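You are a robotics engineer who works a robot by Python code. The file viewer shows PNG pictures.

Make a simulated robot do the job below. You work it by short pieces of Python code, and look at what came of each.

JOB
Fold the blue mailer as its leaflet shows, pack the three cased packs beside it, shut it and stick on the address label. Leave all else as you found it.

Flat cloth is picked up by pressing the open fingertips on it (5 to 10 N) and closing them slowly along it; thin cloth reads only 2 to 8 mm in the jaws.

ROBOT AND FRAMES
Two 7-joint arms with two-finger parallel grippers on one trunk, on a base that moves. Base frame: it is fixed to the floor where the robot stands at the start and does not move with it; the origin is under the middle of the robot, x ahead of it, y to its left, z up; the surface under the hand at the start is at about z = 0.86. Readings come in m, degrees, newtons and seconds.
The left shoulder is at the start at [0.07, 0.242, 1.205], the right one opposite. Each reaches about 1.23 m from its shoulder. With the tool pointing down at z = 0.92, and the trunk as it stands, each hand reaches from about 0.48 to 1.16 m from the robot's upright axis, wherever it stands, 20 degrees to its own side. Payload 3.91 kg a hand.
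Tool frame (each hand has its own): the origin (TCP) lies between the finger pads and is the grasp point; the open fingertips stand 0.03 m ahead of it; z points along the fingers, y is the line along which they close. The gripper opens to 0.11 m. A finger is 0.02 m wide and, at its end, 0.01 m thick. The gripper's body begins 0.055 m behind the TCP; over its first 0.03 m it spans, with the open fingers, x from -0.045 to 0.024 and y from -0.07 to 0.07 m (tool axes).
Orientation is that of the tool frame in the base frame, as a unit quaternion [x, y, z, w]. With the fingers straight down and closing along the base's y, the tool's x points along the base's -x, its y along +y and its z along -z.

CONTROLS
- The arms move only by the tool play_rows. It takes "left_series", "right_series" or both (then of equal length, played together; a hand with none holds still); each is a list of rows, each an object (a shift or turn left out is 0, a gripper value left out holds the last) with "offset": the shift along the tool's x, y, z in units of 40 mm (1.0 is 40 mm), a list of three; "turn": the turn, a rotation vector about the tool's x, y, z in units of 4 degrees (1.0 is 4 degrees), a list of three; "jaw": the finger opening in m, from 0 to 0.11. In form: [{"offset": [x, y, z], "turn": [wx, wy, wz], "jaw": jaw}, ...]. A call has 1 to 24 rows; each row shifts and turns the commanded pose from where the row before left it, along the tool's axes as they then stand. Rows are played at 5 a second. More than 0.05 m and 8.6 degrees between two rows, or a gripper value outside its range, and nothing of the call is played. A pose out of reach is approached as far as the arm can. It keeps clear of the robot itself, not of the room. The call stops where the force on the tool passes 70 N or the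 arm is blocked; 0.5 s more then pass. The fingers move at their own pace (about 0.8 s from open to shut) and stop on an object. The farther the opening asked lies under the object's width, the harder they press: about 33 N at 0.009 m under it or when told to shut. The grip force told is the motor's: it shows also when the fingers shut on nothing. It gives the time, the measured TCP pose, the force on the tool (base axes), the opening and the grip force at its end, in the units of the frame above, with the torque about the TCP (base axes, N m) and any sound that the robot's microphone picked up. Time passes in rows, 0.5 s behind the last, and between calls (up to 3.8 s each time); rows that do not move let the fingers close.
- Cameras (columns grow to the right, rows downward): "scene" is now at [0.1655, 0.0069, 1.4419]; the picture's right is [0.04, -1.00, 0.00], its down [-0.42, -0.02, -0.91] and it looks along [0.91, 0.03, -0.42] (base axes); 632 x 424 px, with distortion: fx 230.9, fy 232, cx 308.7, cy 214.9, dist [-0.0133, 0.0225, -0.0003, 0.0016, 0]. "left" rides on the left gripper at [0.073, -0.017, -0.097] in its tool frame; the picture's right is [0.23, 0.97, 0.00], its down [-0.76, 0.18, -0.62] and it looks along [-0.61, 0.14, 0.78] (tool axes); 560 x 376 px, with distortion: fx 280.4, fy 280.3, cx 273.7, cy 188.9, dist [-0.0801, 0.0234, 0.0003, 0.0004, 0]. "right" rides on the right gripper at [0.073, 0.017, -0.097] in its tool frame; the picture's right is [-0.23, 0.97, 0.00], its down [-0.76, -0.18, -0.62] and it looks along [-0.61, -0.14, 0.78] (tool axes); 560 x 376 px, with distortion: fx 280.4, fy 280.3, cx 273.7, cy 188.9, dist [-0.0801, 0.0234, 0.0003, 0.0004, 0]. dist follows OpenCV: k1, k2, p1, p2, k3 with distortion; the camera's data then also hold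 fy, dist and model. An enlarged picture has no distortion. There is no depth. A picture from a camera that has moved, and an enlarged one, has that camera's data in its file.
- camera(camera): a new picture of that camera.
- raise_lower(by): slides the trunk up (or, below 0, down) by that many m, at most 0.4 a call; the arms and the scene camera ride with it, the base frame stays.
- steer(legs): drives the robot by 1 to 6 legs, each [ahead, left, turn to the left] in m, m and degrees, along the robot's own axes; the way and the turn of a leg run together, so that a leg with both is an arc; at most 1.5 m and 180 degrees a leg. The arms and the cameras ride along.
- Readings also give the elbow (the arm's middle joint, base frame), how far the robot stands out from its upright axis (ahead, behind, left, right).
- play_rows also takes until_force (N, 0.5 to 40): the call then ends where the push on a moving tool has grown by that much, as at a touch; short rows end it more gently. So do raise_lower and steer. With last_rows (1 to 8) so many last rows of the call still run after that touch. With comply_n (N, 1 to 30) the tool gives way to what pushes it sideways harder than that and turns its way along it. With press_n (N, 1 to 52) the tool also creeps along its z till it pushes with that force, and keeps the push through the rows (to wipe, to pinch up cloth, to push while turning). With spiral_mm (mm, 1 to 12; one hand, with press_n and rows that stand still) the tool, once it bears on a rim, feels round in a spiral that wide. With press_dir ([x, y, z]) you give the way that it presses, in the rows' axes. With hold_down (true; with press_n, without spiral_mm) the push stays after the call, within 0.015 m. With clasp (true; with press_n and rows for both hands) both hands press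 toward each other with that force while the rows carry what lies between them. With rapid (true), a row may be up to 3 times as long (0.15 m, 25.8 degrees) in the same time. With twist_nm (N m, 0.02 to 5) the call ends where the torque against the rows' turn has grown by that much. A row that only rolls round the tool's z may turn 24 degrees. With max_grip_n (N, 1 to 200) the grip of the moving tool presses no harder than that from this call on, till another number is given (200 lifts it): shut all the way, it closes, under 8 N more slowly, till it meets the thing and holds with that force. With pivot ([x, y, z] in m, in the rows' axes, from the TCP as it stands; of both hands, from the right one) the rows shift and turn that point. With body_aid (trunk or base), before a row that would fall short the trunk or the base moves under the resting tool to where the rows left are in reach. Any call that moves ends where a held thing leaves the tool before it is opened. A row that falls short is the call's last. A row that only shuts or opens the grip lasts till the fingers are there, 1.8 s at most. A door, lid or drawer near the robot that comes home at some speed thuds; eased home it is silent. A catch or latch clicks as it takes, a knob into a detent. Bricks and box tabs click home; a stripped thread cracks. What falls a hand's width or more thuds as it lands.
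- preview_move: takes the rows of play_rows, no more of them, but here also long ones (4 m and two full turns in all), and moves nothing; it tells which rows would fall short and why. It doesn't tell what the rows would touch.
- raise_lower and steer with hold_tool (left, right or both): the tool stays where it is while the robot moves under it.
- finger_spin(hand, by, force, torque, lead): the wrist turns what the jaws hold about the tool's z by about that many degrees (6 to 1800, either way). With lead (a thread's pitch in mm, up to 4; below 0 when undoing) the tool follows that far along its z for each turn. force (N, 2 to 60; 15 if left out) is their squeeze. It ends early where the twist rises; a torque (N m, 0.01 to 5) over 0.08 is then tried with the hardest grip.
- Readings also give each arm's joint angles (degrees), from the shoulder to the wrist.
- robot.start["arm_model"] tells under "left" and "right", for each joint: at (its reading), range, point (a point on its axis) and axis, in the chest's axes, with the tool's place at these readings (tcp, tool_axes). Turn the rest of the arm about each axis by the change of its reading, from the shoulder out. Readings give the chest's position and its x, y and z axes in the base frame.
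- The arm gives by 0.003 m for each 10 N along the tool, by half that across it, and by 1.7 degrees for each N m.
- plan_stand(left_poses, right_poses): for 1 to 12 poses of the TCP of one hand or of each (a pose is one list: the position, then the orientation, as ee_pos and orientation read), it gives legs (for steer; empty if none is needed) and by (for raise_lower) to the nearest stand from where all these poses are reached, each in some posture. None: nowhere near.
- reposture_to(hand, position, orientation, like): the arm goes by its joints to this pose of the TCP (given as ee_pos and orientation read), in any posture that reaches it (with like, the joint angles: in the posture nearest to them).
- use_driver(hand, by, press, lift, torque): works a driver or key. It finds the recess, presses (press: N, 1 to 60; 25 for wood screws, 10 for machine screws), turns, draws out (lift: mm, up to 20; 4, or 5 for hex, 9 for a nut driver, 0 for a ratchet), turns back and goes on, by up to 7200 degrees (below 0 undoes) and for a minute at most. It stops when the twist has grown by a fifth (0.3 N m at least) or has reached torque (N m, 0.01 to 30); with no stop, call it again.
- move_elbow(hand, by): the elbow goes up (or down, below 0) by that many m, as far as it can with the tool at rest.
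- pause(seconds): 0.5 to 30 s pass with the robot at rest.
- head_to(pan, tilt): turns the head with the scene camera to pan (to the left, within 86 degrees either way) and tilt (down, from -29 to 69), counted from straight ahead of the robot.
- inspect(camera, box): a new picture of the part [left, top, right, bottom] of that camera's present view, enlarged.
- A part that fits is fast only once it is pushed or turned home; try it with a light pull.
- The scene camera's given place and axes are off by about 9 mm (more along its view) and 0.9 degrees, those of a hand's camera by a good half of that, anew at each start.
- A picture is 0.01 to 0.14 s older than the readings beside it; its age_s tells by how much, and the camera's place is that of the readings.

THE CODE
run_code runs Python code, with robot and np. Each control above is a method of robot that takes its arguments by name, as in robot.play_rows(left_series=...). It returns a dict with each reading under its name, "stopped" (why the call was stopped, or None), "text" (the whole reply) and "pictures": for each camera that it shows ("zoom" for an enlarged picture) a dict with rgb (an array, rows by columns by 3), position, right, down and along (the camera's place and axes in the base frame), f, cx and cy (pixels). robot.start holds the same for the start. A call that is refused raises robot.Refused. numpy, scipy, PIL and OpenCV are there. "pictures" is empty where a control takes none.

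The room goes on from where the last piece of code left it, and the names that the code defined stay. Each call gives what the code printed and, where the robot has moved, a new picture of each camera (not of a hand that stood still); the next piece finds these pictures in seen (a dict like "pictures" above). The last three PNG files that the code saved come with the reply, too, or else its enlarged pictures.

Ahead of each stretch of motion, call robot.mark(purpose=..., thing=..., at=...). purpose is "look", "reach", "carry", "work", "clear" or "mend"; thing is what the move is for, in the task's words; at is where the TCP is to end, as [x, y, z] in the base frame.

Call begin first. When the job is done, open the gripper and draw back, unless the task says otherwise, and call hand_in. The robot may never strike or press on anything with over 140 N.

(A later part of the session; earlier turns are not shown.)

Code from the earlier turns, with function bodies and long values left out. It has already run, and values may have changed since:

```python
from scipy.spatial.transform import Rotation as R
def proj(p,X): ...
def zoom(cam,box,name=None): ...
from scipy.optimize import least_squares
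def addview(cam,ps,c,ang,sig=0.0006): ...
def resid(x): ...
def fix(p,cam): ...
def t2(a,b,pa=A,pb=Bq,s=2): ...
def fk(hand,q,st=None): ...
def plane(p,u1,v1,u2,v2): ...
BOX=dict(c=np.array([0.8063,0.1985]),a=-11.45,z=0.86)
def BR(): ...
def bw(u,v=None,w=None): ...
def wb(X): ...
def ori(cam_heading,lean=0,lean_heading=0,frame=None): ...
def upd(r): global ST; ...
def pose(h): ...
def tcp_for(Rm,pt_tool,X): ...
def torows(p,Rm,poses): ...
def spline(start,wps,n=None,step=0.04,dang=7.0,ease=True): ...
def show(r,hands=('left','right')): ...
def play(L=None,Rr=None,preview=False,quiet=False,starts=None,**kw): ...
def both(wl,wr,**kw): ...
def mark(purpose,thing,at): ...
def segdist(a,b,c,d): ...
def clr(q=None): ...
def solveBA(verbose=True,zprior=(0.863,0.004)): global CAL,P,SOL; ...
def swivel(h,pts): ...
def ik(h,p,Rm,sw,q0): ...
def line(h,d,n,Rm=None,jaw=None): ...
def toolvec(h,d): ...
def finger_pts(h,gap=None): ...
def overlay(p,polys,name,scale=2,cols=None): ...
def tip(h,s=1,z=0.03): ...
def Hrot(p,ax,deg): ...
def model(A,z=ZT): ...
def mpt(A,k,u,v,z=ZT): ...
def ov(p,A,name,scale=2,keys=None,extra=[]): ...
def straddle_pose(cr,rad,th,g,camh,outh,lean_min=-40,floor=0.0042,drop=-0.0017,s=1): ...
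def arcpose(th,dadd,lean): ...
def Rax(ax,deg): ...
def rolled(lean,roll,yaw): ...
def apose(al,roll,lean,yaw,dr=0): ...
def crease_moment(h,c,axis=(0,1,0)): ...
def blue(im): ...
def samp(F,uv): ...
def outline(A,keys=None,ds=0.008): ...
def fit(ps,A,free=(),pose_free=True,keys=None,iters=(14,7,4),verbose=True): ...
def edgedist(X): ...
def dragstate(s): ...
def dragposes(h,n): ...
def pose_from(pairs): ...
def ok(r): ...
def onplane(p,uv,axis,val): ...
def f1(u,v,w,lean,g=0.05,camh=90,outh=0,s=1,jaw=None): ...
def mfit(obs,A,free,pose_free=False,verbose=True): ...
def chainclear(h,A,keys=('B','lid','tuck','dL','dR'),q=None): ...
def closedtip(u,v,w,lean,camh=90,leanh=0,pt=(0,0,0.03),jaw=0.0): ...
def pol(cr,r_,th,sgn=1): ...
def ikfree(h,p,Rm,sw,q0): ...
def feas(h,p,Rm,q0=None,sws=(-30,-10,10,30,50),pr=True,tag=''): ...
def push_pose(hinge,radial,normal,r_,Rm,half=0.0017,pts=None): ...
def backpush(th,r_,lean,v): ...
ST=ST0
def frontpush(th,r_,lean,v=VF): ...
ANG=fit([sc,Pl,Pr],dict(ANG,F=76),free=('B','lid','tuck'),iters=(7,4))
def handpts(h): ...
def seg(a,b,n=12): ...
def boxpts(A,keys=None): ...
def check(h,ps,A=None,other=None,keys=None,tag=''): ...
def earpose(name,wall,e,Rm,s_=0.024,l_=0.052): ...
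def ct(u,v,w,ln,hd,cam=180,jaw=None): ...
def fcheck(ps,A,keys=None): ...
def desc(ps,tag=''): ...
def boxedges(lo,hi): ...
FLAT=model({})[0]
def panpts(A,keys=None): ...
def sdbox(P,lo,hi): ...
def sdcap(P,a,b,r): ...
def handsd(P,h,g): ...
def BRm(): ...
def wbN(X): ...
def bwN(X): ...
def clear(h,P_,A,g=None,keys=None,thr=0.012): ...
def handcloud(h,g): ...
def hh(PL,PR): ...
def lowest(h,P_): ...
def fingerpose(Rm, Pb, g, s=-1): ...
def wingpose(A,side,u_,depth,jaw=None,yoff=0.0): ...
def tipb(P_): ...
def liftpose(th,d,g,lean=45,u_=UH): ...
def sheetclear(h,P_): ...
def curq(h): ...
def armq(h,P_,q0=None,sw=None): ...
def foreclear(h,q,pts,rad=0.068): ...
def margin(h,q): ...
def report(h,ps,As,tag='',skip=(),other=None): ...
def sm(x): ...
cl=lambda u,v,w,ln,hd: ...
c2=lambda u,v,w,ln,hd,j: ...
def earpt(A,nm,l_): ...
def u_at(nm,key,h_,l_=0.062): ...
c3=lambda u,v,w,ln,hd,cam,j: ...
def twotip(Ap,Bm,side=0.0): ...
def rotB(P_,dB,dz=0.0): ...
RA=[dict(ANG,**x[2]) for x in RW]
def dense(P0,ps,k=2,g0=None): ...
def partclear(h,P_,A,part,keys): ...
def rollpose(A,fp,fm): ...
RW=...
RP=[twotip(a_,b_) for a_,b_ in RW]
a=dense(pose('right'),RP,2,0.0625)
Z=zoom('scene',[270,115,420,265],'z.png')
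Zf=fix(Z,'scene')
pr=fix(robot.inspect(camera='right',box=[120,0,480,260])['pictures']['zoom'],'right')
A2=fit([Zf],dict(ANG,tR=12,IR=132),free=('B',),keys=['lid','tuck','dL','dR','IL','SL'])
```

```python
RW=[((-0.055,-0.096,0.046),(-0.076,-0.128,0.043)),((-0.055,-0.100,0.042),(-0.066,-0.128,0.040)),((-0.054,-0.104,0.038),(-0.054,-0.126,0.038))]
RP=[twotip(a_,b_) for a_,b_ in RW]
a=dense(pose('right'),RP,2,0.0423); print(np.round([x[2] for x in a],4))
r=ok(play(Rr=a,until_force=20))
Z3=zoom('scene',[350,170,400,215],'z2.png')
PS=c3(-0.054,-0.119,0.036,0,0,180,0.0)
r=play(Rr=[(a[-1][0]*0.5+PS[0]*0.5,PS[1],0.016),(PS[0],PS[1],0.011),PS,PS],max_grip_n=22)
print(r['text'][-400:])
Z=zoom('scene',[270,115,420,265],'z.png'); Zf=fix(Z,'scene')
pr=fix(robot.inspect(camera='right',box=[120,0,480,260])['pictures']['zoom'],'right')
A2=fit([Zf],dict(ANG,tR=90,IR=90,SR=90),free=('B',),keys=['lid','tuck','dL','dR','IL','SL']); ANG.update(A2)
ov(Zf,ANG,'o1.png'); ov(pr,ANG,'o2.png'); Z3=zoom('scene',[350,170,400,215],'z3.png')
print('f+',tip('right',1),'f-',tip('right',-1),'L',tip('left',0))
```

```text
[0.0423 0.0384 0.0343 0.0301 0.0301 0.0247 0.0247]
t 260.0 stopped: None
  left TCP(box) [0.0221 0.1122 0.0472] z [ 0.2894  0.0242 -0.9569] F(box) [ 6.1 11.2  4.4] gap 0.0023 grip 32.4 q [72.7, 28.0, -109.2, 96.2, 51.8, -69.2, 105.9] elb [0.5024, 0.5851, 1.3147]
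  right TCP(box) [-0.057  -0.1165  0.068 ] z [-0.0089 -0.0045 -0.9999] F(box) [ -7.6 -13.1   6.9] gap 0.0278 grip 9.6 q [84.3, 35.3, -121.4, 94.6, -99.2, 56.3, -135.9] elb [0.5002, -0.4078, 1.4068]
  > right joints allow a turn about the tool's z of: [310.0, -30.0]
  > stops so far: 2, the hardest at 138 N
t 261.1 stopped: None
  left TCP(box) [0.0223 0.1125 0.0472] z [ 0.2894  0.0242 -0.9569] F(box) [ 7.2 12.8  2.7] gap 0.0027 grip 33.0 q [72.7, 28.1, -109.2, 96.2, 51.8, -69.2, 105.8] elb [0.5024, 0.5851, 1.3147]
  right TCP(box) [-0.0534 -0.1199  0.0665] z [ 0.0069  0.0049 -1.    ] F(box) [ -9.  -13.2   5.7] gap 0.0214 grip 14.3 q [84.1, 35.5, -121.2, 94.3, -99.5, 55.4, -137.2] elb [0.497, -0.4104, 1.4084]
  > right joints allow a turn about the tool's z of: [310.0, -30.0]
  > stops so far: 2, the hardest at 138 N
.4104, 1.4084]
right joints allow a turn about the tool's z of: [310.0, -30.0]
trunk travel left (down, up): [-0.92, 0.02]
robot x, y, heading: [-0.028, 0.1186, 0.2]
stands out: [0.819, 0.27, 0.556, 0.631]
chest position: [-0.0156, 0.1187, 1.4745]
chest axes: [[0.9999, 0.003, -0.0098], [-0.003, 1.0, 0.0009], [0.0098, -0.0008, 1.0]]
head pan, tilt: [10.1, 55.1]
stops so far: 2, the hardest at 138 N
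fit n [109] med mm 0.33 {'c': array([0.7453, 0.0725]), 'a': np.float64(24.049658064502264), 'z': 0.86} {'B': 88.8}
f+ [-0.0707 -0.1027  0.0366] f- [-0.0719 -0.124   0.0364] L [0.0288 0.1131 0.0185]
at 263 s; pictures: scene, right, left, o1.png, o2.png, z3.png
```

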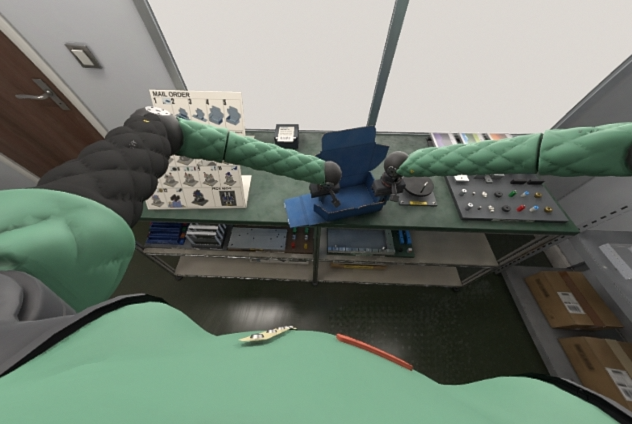

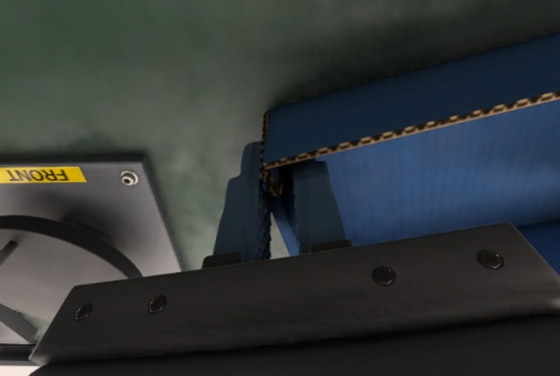

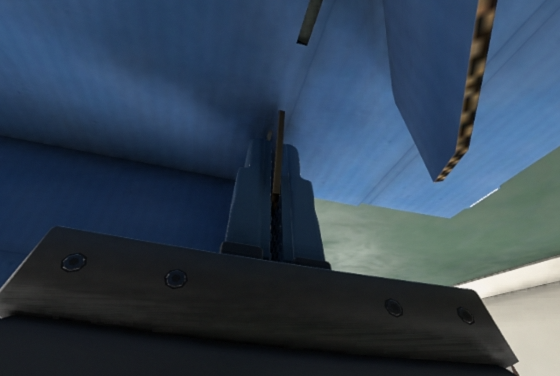

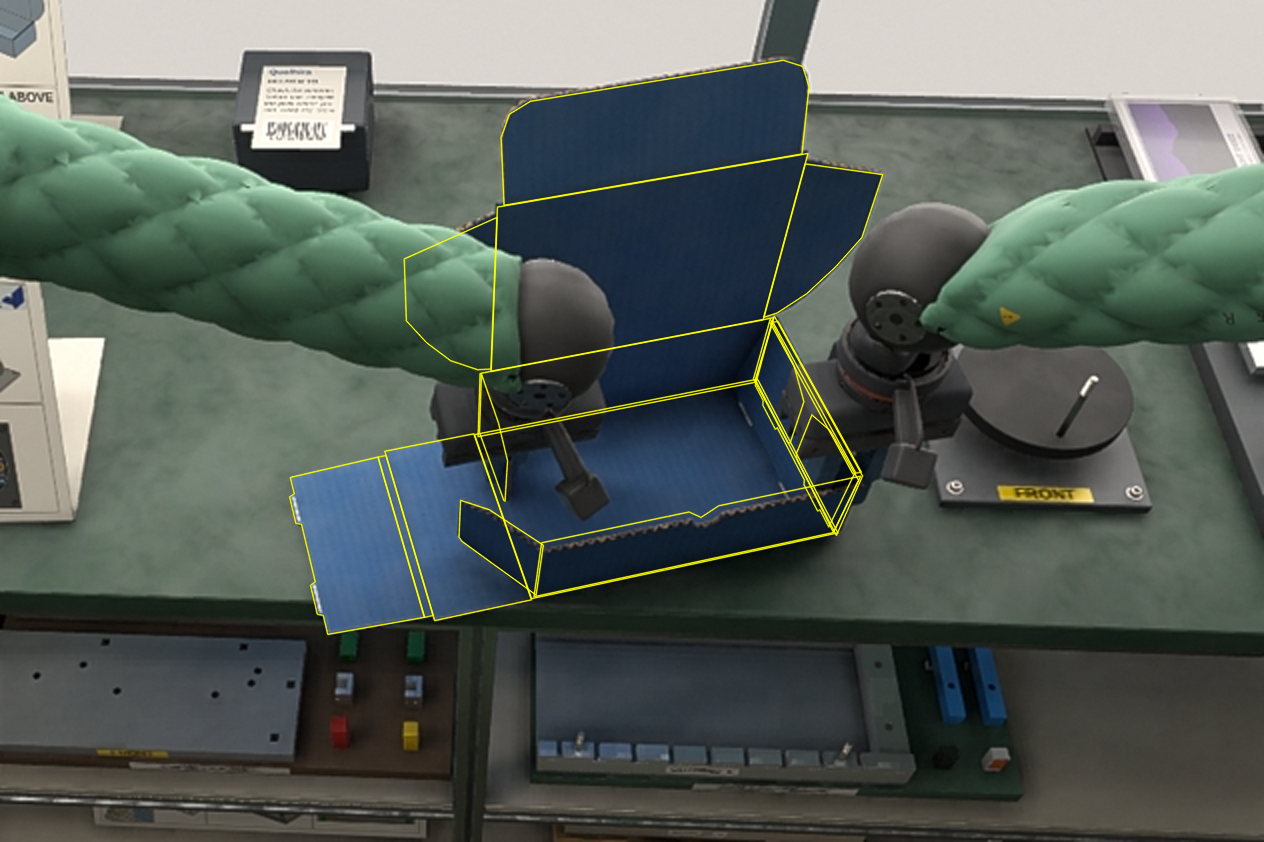

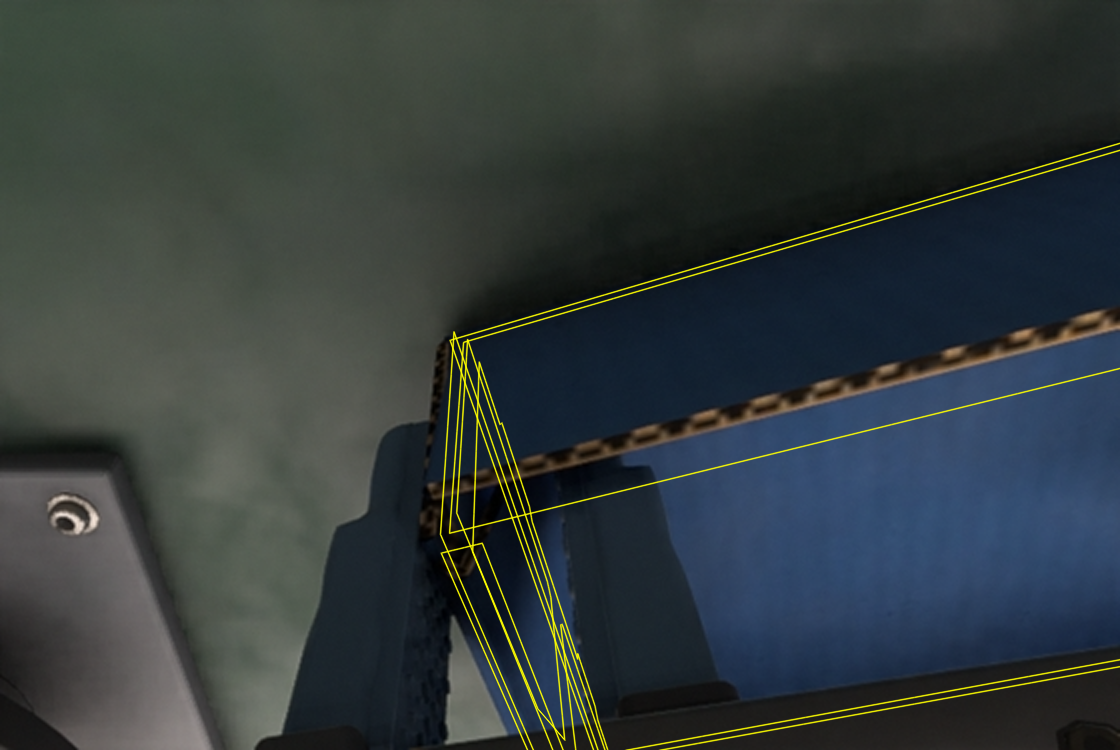

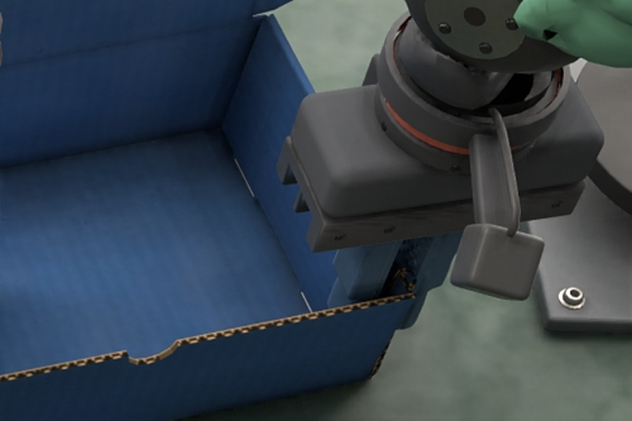

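```python
rr=robot.camera(camera='right'); print({k:rr[k] for k in rr if 'gap' in k or 'force' in k})
p,Rm=pose('right'); tb=tip('right',0); print(tb)
P1_=c3(tb[0]-0.0015,tb[1]-0.0035,tb[2]+0.001,0,0,180,0.0)
r=ok(play(Rr=dense((p,Rm),[P1_],2,0.0)))
print(r['text'][-200:])
r=play(Rr=[P1_]*3,max_grip_n=200)
print([k for k in r if 'sound' in k.lower() or 'heard' in k.lower()],r['text'][-300:])
Z3=zoom('scene',[350,170,400,215],'z3.png'); Zr=zoom('right',[180,60,420,260],'zr.png')
```

```text
{}
[-0.0713 -0.1134  0.0365]
t 265.3 stopped: None
  left TCP(box) [0.0179 0.1146 0.0473] z [ 0.287   0.0071 -0.9579] F(box) [ 8.2 12.5  4. ] gap 0.0027 grip 32.8 q [72.8, 28.1, -109.2, 96.3, 52.0, -69.4, 105.9] elb [0.5024, 0.5851, 1.3147]
  right TCP(box) [-0.0723 -0.1161  0.0643] z [-0.0015  0.0024 -1.    ] F(box) [ -7.3 -12.1   1. ] gap 0.009 grip 18.8 q [84.8, 35.3, -122.3, 94.2, -98.7, 55.1, -140.2] elb [0.4967, -0.4093, 1.4116]
  > right joints allow a turn about the tool's z of: [320.0, -30.0]
  > stops so far: 2, the hardest at 138 N

chest position: [-0.0151, 0.1177, 1.4737]
chest axes: [[0.9999, 0.0031, -0.0105], [-0.0031, 1.0, 0.0007], [0.0105, -0.0007, 0.9999]]
head pan, tilt: [10.1, 55.1]
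stops so far: 2, the hardest at 138 N
t 266.1 stopped: None
  left TCP(box) [0.0194 0.115  0.047 ] z [ 0.2829 -0.0025 -0.9591] F(box) [ 7.  13.   3.2] gap 0.0027 grip 33.3 q [72.7, 28.3, -109.1, 96.5, 52.0, -69.0, 105.8] elb [0.5065, 0.5904, 1.316]
  right TCP(box) [-0.073  -0.1174  0.067 ] z [-0.0041 -0.0093 -0.9999] F(box) [ -6.1 -11.6   0.2] gap 0.008 grip 32.7 q [85.2, 35.3, -122.5, 94.6, -99.2, 55.6, -139.9] elb [0.4956, -0.4092, 1.4142]
  > right joints allow a turn about the tool's z of: [320.0, -30.0]
  > stops so far: 2, the hardest at 138 N
[] p): [-0.92, 0.02]
robot x, y, heading: [-0.0281, 0.1186, 0.2]
stands out: [0.82, 0.27, 0.557, 0.629]
chest position: [-0.0149, 0.1176, 1.4737]
chest axes: [[0.9999, 0.0029, -0.0107], [-0.0029, 1.0, 0.0008], [0.0107, -0.0007, 0.9999]]
head pan, tilt: [10.1, 55.1]
stops so far: 2, the hardest at 138 N
at 266 s; pictures: scene, right, z3.png, zr.png
```

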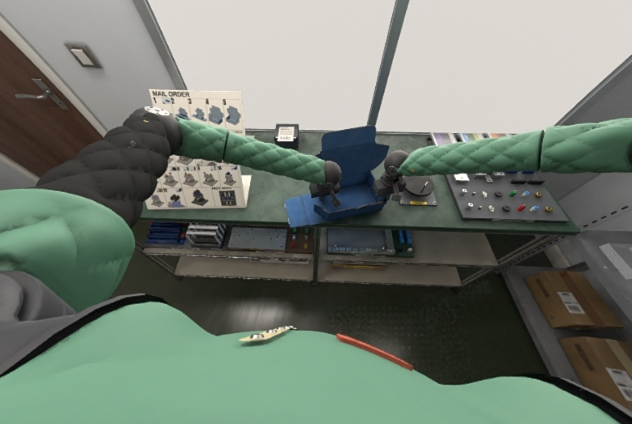

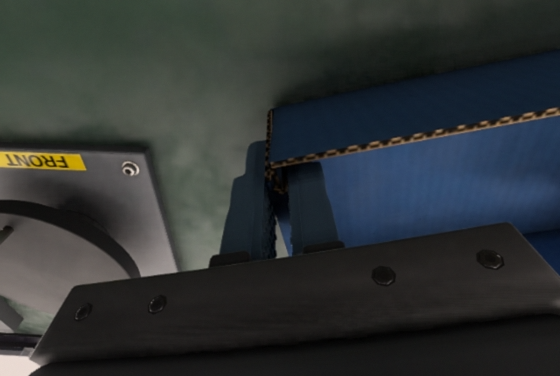

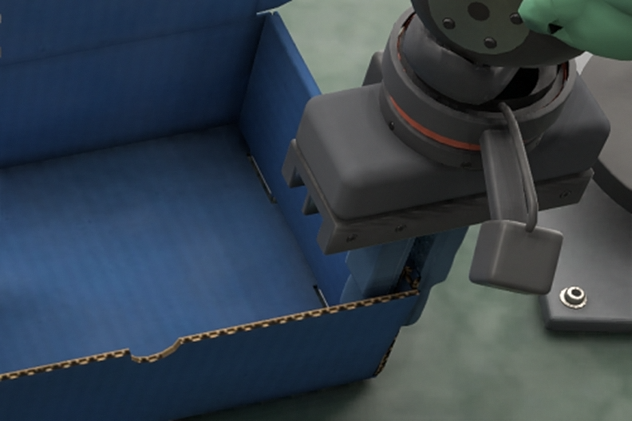

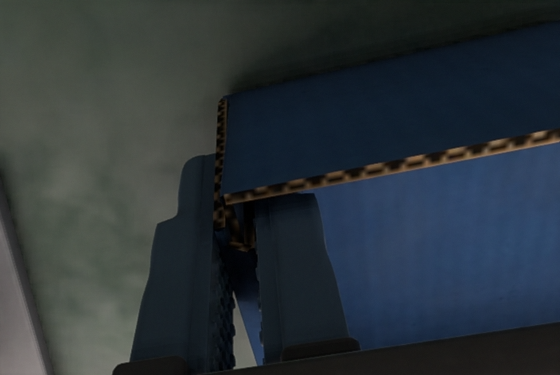

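```python
print(r['text'])
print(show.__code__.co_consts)
Z3=zoom('scene',[364,181,384,207],'z3.png')
Z=zoom('scene',[270,115,420,265],'z.png'); Zf=fix(Z,'scene')
A2=fit([Zf],dict(ANG,tR=90,IR=90,SR=90,F=83),free=('B',),keys=['lid','tuck','dL','dR','IL','SL']); ANG.update(A2)
Z4=fix(zoom('scene',[355,165,395,215]),'scene'); ov(Z4,ANG,'o1.png')
```

```text
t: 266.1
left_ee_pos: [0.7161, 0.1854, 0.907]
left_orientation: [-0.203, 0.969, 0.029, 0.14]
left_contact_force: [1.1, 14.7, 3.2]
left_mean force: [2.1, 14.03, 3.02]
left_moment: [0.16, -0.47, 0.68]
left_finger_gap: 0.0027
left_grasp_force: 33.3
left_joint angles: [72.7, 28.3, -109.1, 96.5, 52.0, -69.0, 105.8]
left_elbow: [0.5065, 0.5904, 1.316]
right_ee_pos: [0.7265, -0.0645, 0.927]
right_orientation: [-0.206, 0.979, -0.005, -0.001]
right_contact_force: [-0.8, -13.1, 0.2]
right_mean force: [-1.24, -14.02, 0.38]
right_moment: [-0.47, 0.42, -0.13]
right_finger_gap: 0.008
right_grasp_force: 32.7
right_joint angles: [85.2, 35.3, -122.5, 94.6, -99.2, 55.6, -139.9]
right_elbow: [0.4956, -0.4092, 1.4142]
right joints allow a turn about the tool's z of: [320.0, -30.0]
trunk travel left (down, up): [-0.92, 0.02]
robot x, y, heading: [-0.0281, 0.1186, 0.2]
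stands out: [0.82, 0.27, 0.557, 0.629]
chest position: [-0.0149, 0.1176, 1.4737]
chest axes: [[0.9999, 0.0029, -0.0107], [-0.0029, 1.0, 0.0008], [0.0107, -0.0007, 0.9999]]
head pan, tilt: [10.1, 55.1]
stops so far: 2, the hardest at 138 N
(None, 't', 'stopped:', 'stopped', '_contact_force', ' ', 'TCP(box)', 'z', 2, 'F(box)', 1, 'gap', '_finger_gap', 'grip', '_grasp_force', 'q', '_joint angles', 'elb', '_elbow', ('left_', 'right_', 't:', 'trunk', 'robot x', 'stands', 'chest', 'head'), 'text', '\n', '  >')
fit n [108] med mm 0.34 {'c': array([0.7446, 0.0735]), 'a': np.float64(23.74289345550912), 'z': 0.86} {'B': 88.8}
at 266 s; pictures: z3.png, z.png, o1.png
```

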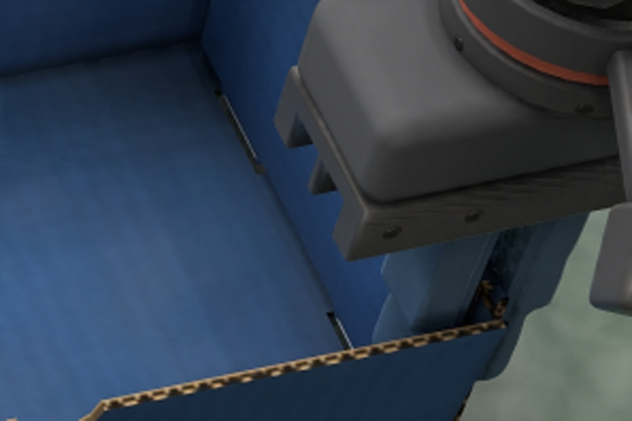

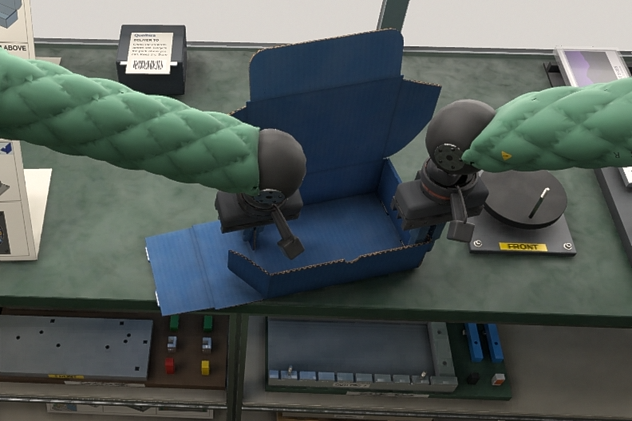

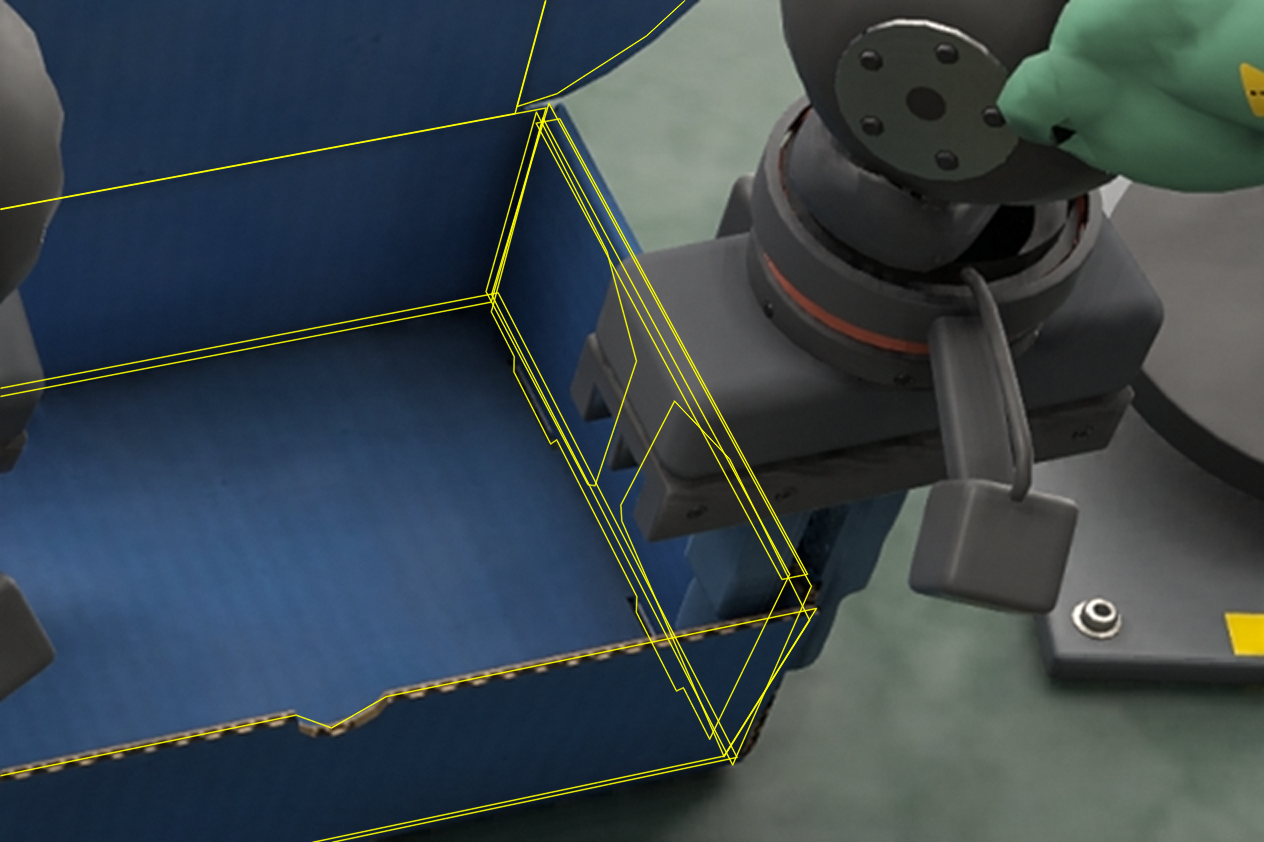

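```python
_show0=show
KNOWN=set(ST.keys())|{'left_mean force','right_mean force',"left joints allow a turn about the tool's z of",'right_still pressing with'}
SOUNDS=[]
def show(r,hands=('left','right')):
    _show0(r,hands)
    ex={k:r[k] for k in r if k not in KNOWN}
    if ex: print('  EXTRA',ex); SOUNDS.append((r.get('t'),ex))
tb=tip('right',0); print(tb)
v0=tb[1]-0.002
W=[c3(tb[0],v0,tb[2],0,0,180,0.024),c3(tb[0]+0.008,v0,0.062,0,0,180,0.024),c3(-0.045,v0,0.086,0,0,180,0.024),c3(-0.025,-0.1165,0.092,0,0,180,0.0),c3(-0.015,-0.1165,0.091,0,0,180,0.0)]
mark('clear','right side wall',W[-1][0])
r=ok(play(Rr=W))
Z=zoom('scene',[270,115,420,265],'z.png'); Zf=fix(Z,'scene')
A2=fit([Zf],ANG,free=('B',),keys=['lid','tuck','dL','dR','IL','SL']); ANG.update(A2)
Z3=zoom('scene',[360,175,392,212],'z3.png'); Zr=fix(zoom('right',[160,20,440,220],'zr.png'),'right'); print(tip('right',0))
```

```text
[-0.0722 -0.1194  0.037 ]
t 267.5 stopped: None
  left TCP(box) [0.0197 0.1135 0.0487] z [ 0.2756 -0.0067 -0.9612] F(box) [10.4 13.7  5.5] gap 0.0059 grip 32.7 q [72.6, 28.6, -108.8, 96.5, 52.3, -68.5, 105.5] elb [0.5028, 0.5898, 1.3129]
  right TCP(box) [-0.0153 -0.1185  0.1226] z [ 0.0031 -0.0047 -1.    ] F(box) [ -9.5 -17.6   1.9] gap 0.0146 grip 33.1 q [87.5, 33.1, -118.9, 90.6, -93.6, 59.4, -145.8] elb [0.514, -0.39, 1.436]
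  > right joints allow a turn about the tool's z of: [320.0, -20.0]
  > stops so far: 2, the hardest at 138 N
fit n [69] med mm 1.01 {'c': array([0.7746, 0.0852]), 'a': np.float64(34.63445460690112), 'z': 0.86} {'B': 109.5}
[-0.0686 -0.1062  0.0926]
at 268 s; pictures: scene, right, left, z.png, z3.png, zr.png
```

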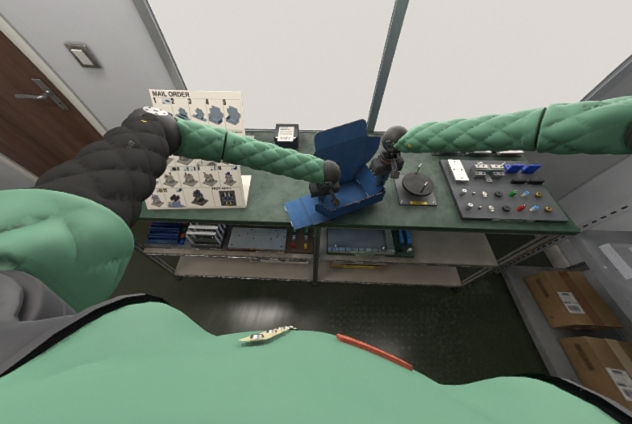

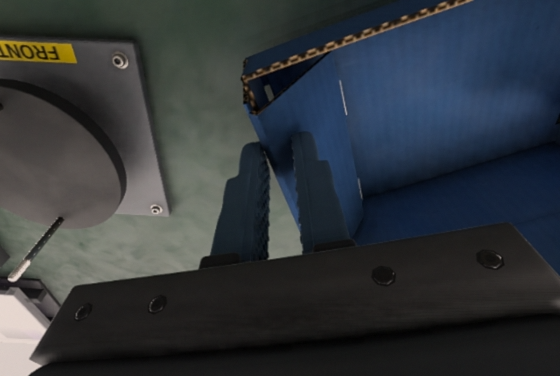

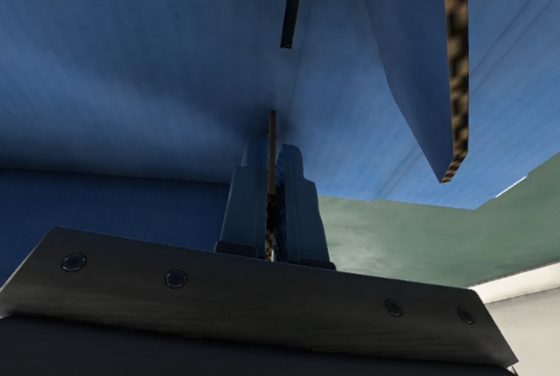

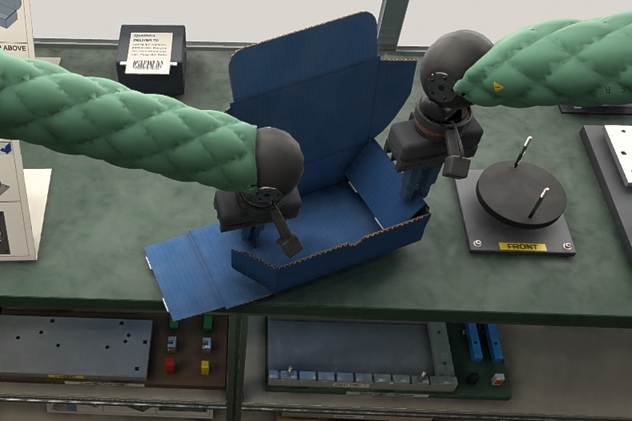

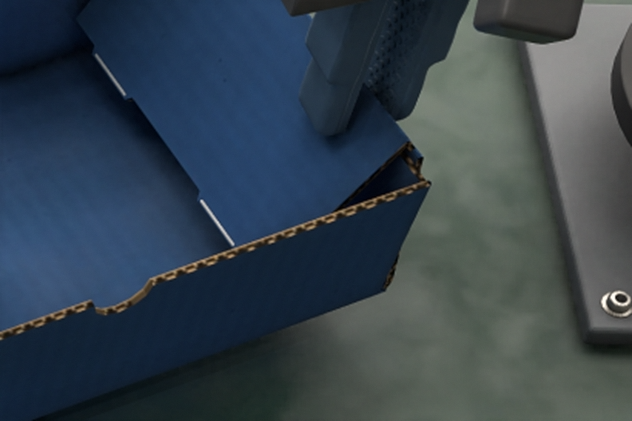

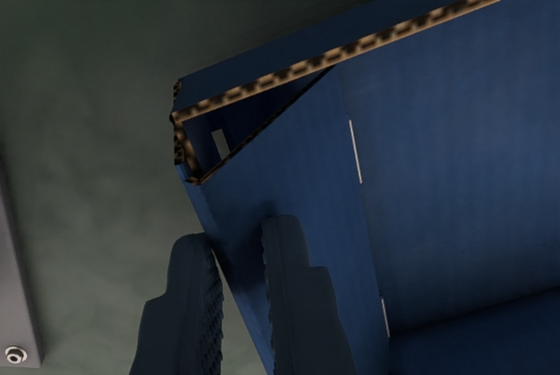

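```python
BOX.update(c=np.array([0.7446,0.0735]),a=23.74); ANG.update(B=88,F=84,SR=90,tR=60,IR=80)
print(np.round(FLAT['dR'],4))
obs=[(Zf,'IL',-0.0735,0.271,173,321),(Zf,'IL',0.0735,0.271,145,248),(Zf,'F',-0.1525,-0.118,432,207),(Zf,'F',-0.1525,0.118,276,269),(Zf,'base',-0.08,-0.121,421,239),(Zf,'base',-0.08,0.121,274,295),(Zf,'dR',FLAT['dR'][np.argmin(FLAT['dR'][:,1]-0.01*FLAT['dR'][:,0]),0],-0.173,417,60),
     (Zr,'F',-0.1525,-0.118,174,118),(Zr,'base',-0.08,-0.121,177,80),(Zr,'IR',-0.0765,-0.2002,200,183),(Zr,'IR',-0.057,-0.275,352,118),(Zr,'IR',0.0735,-0.271,392,340)]
def res6(x,ret=False):
    A=dict(ANG,F=x[6],B=x[7],IR=x[8]); Q=R.from_euler('xyz',x[3:6],degrees=True).as_matrix(); out=[]
    for pic,k,u_,v_,c_,r_ in obs:
        X=bw(*(Q@mpt(A,k,u_,v_)+x[:3])); d=np.linalg.norm(X-pic['position'])
        out+=list((np.array(proj(pic,X)).ravel()[:2]-(c_,r_))*d/pic['f']*1000)
    return np.array(out)
s=least_squares(res6,[0.02,0,0.01,-5,0,8,84,88,80],loss='soft_l1',f_scale=2,x_scale=[.01,.01,.01,5,5,5,5,5,5]); print(np.round(s.x,4),np.round(s.fun,1))
Q6=R.from_euler('xyz',s.x[3:6],degrees=True).as_matrix(); t6=s.x[:3]
for h in('right','left'): print(h,np.round(Q6.T@(tip(h,0)-t6),4))
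print('corners w',[np.round((Q6@np.array([u_,v_,0.0003])+t6),4).tolist() for u_,v_ in((-0.08,-0.121),(0.08,-0.121),(-0.08,0.121),(0.08,0.121))])
```

```text
[[ 0.155  -0.1095  0.0035]
 [ 0.157  -0.12    0.0035]
 [ 0.172  -0.141   0.0035]
 [ 0.195  -0.159   0.0035]
 [ 0.22   -0.1733  0.0035]
 [ 0.2765 -0.1733  0.0035]
 [ 0.298  -0.1095  0.0035]
 [ 0.155  -0.1095  0.0035]]
[ 0.0153 -0.0039  0.0122 -3.591   4.6306  6.1678 79.1332 89.8986 77.8068] [ 0.1  1.5 -0.4  2.6 -0.2  8.7  0.8 -3.4  0.3 -0.  -2.7 -5.4 -0.   0.  -0.9  0.7  0.   0.5  0.3 -0.1  0.6 -3.7 -1.5 10.9]
right [-0.049  -0.1153  0.0696]
left [0.0245 0.1144 0.0169]
corners w [[-0.0504, -0.1325, 0.0265], [0.1082, -0.1153, 0.0136], [-0.0776, 0.1075, 0.0114], [0.081, 0.1247, -0.0015]]
at 268 s; pictures: none, as the robot has not moved
```

```python
tb=tip('right',0); print(tb)
tg=np.array([-0.048,-0.1235,0.0705])
a=[c3(*(tb+(tg-tb)*s_+np.array([0,-0.002,0])*np.sin(np.pi*s_)),0,0,180,0.0) for s_ in np.linspace(0,1,7)[1:]]
mark('mend','mailer (set its right end back down)',a[-1][0])
r=play(Rr=a)
Z=zoom('scene',[270,115,420,265],'z.png'); Zf=fix(Z,'scene')
A2=fit([Zf],ANG,free=('B',),keys=['lid','tuck','dL','dR','IL','SL']); ANG.update(A2); ov(Zf,ANG,'o1.png')
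Z3=zoom('scene',[360,175,392,212],'z3.png'); Zr=fix(zoom('right',[160,20,440,220],'zr.png'),'right'); print(tip('right',0),tip('left',0))
```

```text
[-0.0152 -0.1186  0.0926]
t 269.1 stopped: None
  left TCP(box) [0.0166 0.1129 0.0471] z [ 0.2919  0.0026 -0.9564] F(box) [ 5.5 11.1  1.6] gap 0.0022 grip 33.0 q [72.8, 28.1, -109.2, 96.6, 51.7, -69.4, 106.0] elb [0.5058, 0.5839, 1.3118]
  right TCP(box) [-0.0476 -0.12    0.1032] z [ 0.0117  0.0159 -0.9998] F(box) [-4.6 -9.   5.3] gap 0.012 grip 33.0 q [87.3, 35.1, -120.9, 93.7, -95.3, 56.6, -142.0] elb [0.5025, -0.4052, 1.4325]
  > right joints allow a turn about the tool's z of: [320.0, -20.0]
  > stops so far: 2, the hardest at 138 N
fit n [103] med mm 0.5 {'c': array([0.7482, 0.0728]), 'a': np.float64(24.174434132708132), 'z': 0.86} {'B': 89.6}
[-0.0512 -0.117   0.0732] [0.0232 0.1149 0.0184]
at 269 s; pictures: scene, right, left, o1.png, z3.png, zr.png
```

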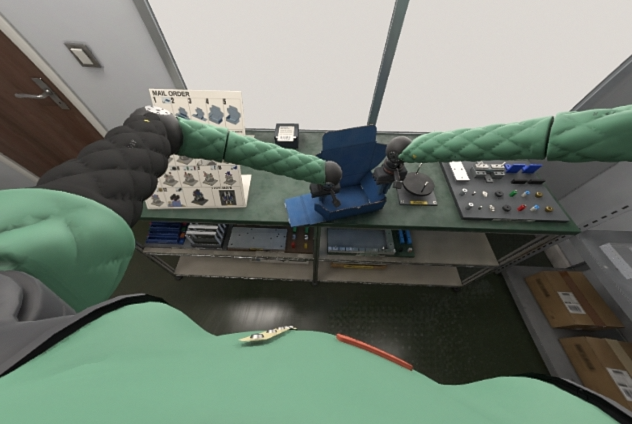

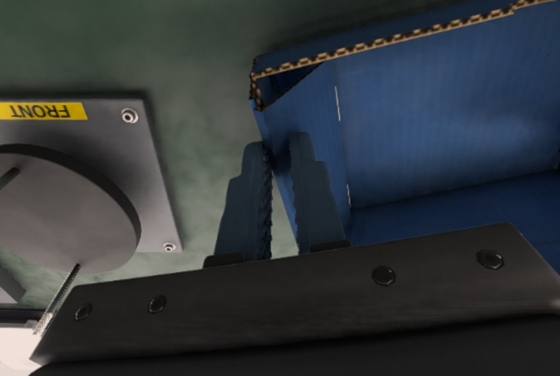

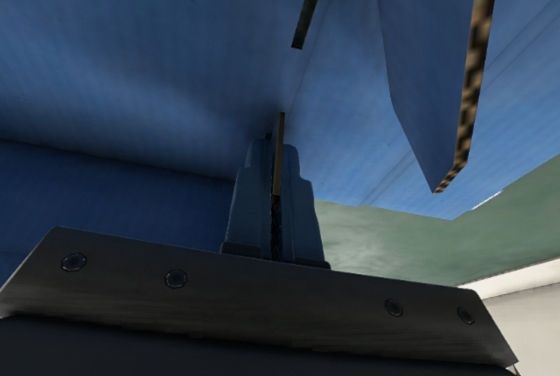

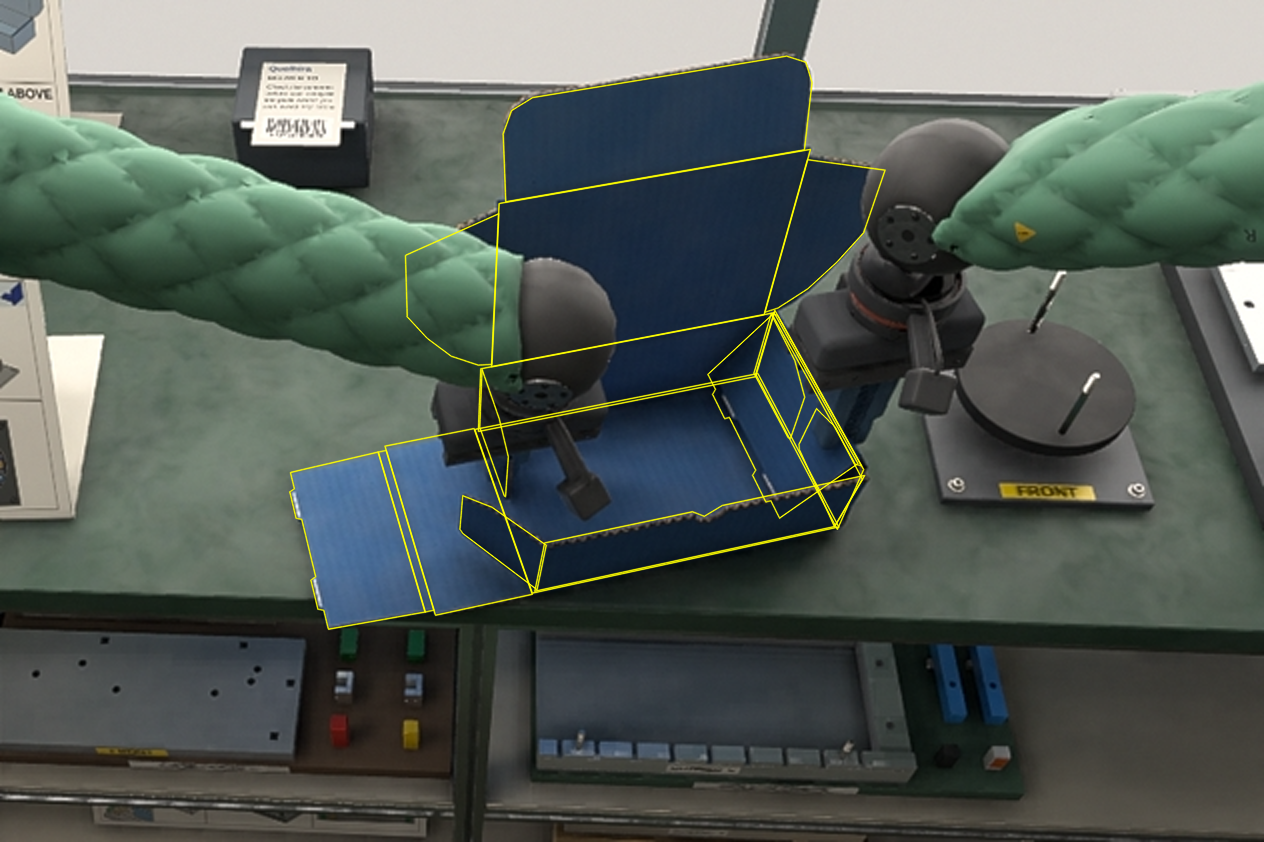

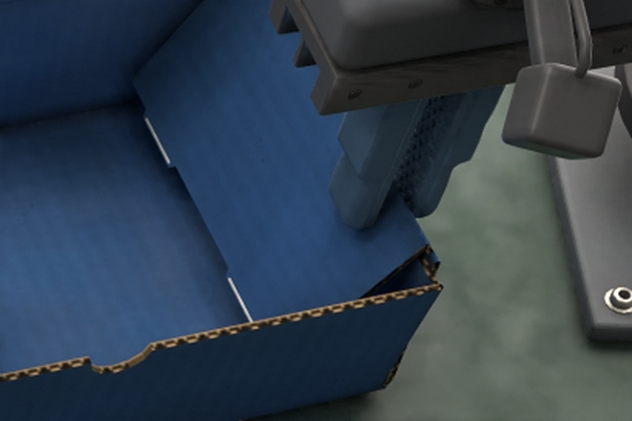

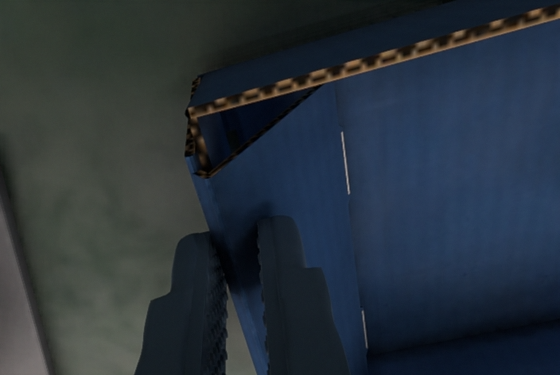

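```python
ANG.update(F=83,B=89,SR=90,tR=62,IR=86)
def strad(u_,w_,g,ln,vo=-0.1245): return c3(u_,vo+g/2,w_,ln,0,180,g)
seq=[(-0.051,0.066,0.018,2),(-0.052,0.055,0.025,6),(-0.053,0.044,0.031,10),(-0.054,0.034,0.031,14),(-0.055,0.026,0.026,17),(-0.056,0.022,0.018,20)]
a=[strad(*s_) for s_ in seq]
PF=c3(-0.056,-0.1182,0.0125,20,0,180,0.0097)
report('right',a+[PF],[ANG]*4+[dict(ANG,IR=98,tR=64),dict(ANG,IR=100,tR=72),dict(ANG,IR=90,tR=90)],'R',other=pose('left'))
pl_,Rl_=pose('left'); d_=BRm()@np.array([0.002,0.0045,0])
b=[(pl_+d_*min(1,(i+1)/3),Rl_,0.0) for i in range(len(a))]
pv=play(L=b,Rr=a,preview=True)
```

```text
R 0 [-0.051 -0.115  0.066] {'f+/eFR': 10.0, 'f-/eFR': 4.8, 'f-/SR': 2.0, 'f+/tR': 7.0, 'f-/tR': 2.1, 'f+/IR': 0.1, 'f-/IR': 7.9} sheet 502 516 lid-fore 71 marg 26 [86, 33, -121, 91, -93, 59, -145] 114
R 1 [-0.052 -0.112  0.055] {'f-/eFR': 4.8, 'f-/SR': 2.0, 'f-/tR': 2.1, 'f+/IR': -1.1, 'f-/IR': 7.9} sheet 496 505 lid-fore 54 marg 25 [85, 32, -120, 88, -90, 62, -147] 110
R 2 [-0.053 -0.109  0.044] {'f-/eFR': 4.8, 'f-/SR': 2.0, 'f-/tR': 2.1, 'f+/IR': -1.7, 'f-/IR': 7.9} sheet 491 496 lid-fore 36 marg 23 [84, 30, -120, 85, -87, 65, -149] 107
R 3 [-0.054 -0.109  0.034] {'f-/eFR': 4.8, 'f-/SR': 2.0, 'f-/tR': 2.1, 'f+/IR': -5.0, 'f-/IR': 7.9} sheet 488 490 lid-fore 19 marg 20 [83, 28, -120, 82, -85, 69, -152] 107
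R 4 [-0.055 -0.112  0.026] {'f-/eFR': 4.8, 'f-/SR': 2.0, 'f-/tR': 2.1, 'f+/IR': -1.9, 'f-/IR': 8.0} sheet 488 488 lid-fore 8 marg 19 [81, 27, -119, 79, -83, 71, -153] 110
R 5 [-0.056 -0.116  0.022] {'wrist/lid': 5.1, 'wrist/tuck': 4.0, 'f+/eFR': 10.0, 'f-/eFR': 4.8, 'wrist/dR': 7.8, 'f-/SR': 2.0, 'body/SR': 10.0, 'f+/tR': 6.5, 'f-/tR': 2.1, 'body/tR': 7.9, 'f+/IR': -1.5, 'f-/IR': 8.4, 'body/IR': 8.0} sheet 491 488 lid-fore -2 marg 17 [81, 26, -119, 77, -81, 74, -155] 114
R 6 [-0.056 -0.118  0.012] {'f+/base': 5.6, 'f-/base': 6.1, 'wrist/lid': 2.2, 'wrist/tuck': 1.8, 'f+/eFR': 3.1, 'f-/eFR': 3.4, 'wrist/dR': 4.8, 'f+/SR': 5.9, 'f-/SR': 0.5, 'body/SR': 0.6, 'f+/tR': -0.6, 'f-/tR': 0.6, 'body/tR': 0.4, 'f+/IR': -0.8, 'f-/IR': 7.2, 'body/IR': 0.5} sheet 493 490 lid-fore -3 marg 16 [80, 26, -119, 76, -82, 74, -156] 116
preview 6 every row is in reach
at 269 s; pictures: scene
```

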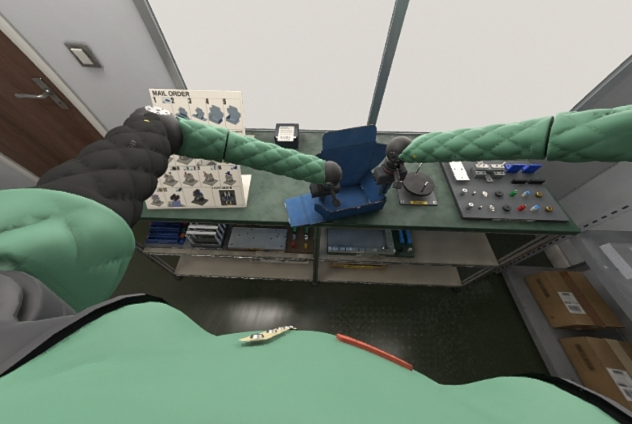

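```python
seq=[(-0.052,0.066,0.018,2),(-0.054,0.055,0.026,6),(-0.056,0.044,0.033,10),(-0.058,0.034,0.035,14),(-0.060,0.026,0.029,17),(-0.062,0.022,0.020,19.5)]
a=[strad(*s_) for s_ in seq]
mark('mend','right inner wall (press it out against the ears)',a[-1][0])
r=ok(play(L=b,Rr=a,max_grip_n=200))
PS=c3(-0.062,-0.1185,0.022,19.5,0,180,0.0)
r=play(Rr=[(PS[0],PS[1],0.014),PS,PS],max_grip_n=26)
Z=zoom('scene',[270,115,420,265],'z.png'); Zf=fix(Z,'scene')
A2=fit([Zf],dict(ANG,tR=90,IR=90),free=('B',),keys=['lid','tuck','dL','dR','IL','SL']); ANG.update(A2); ov(Zf,ANG,'o1.png')
Z3=zoom('scene',[360,175,392,212],'z3.png'); Zr=fix(zoom('right',[160,20,440,220],'zr.png'),'right'); print(tip('right',0),tip('left',0))
```

```text
t 270.8 stopped: None
  left TCP(box) [0.0158 0.1167 0.0465] z [ 0.2758 -0.0111 -0.9611] F(box) [-2.3 -1.5  2.9] gap 0.0018 grip 32.8 q [72.8, 28.4, -109.0, 96.4, 52.6, -68.4, 103.9] elb [0.5047, 0.5892, 1.3154]
  right TCP(box) [-0.044  -0.1121  0.0612] z [-0.3266  0.01   -0.9451] F(box) [ 4.2 -3.2 31.6] gap 0.0268 grip 20.5 q [82.7, 27.0, -120.3, 79.2, -80.4, 72.1, -154.0] elb [0.5285, -0.3378, 1.389]
  > left joints allow a turn about the tool's z of: [290.0, -130.0]
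  > right joints allow a turn about the tool's z of: [330.0, -10.0]
  > stops so far: 2, the hardest at 138 N
t 271.5 stopped: None
  left TCP(box) [0.015  0.1155 0.0491] z [ 0.2716 -0.013  -0.9623] F(box) [-3.4 -3.3  2.6] gap 0.0022 grip 33.0 q [72.9, 28.4, -109.0, 96.7, 52.7, -68.3, 103.7] elb [0.5053, 0.5916, 1.3144]
  right TCP(box) [-0.0517 -0.1162  0.0462] z [-0.3281  0.011  -0.9446] F(box) [10.4  4.3 19. ] gap 0.0204 grip 15.8 q [81.8, 27.3, -120.6, 79.3, -81.2, 71.3, -154.5] elb [0.5301, -0.3428, 1.3799]
  > right joints allow a turn about the tool's z of: [330.0, -10.0]
  > stops so far: 2, the hardest at 138 N
fit n [95] med mm 0.3 {'c': array([0.7448, 0.0693]), 'a': np.float64(23.63472834393353), 'z': 0.86} {'B': 88.3}
[-0.0559 -0.1147  0.0179] [0.0266 0.1171 0.0202]
at 272 s; pictures: scene, right, o1.png, z3.png, zr.png
```

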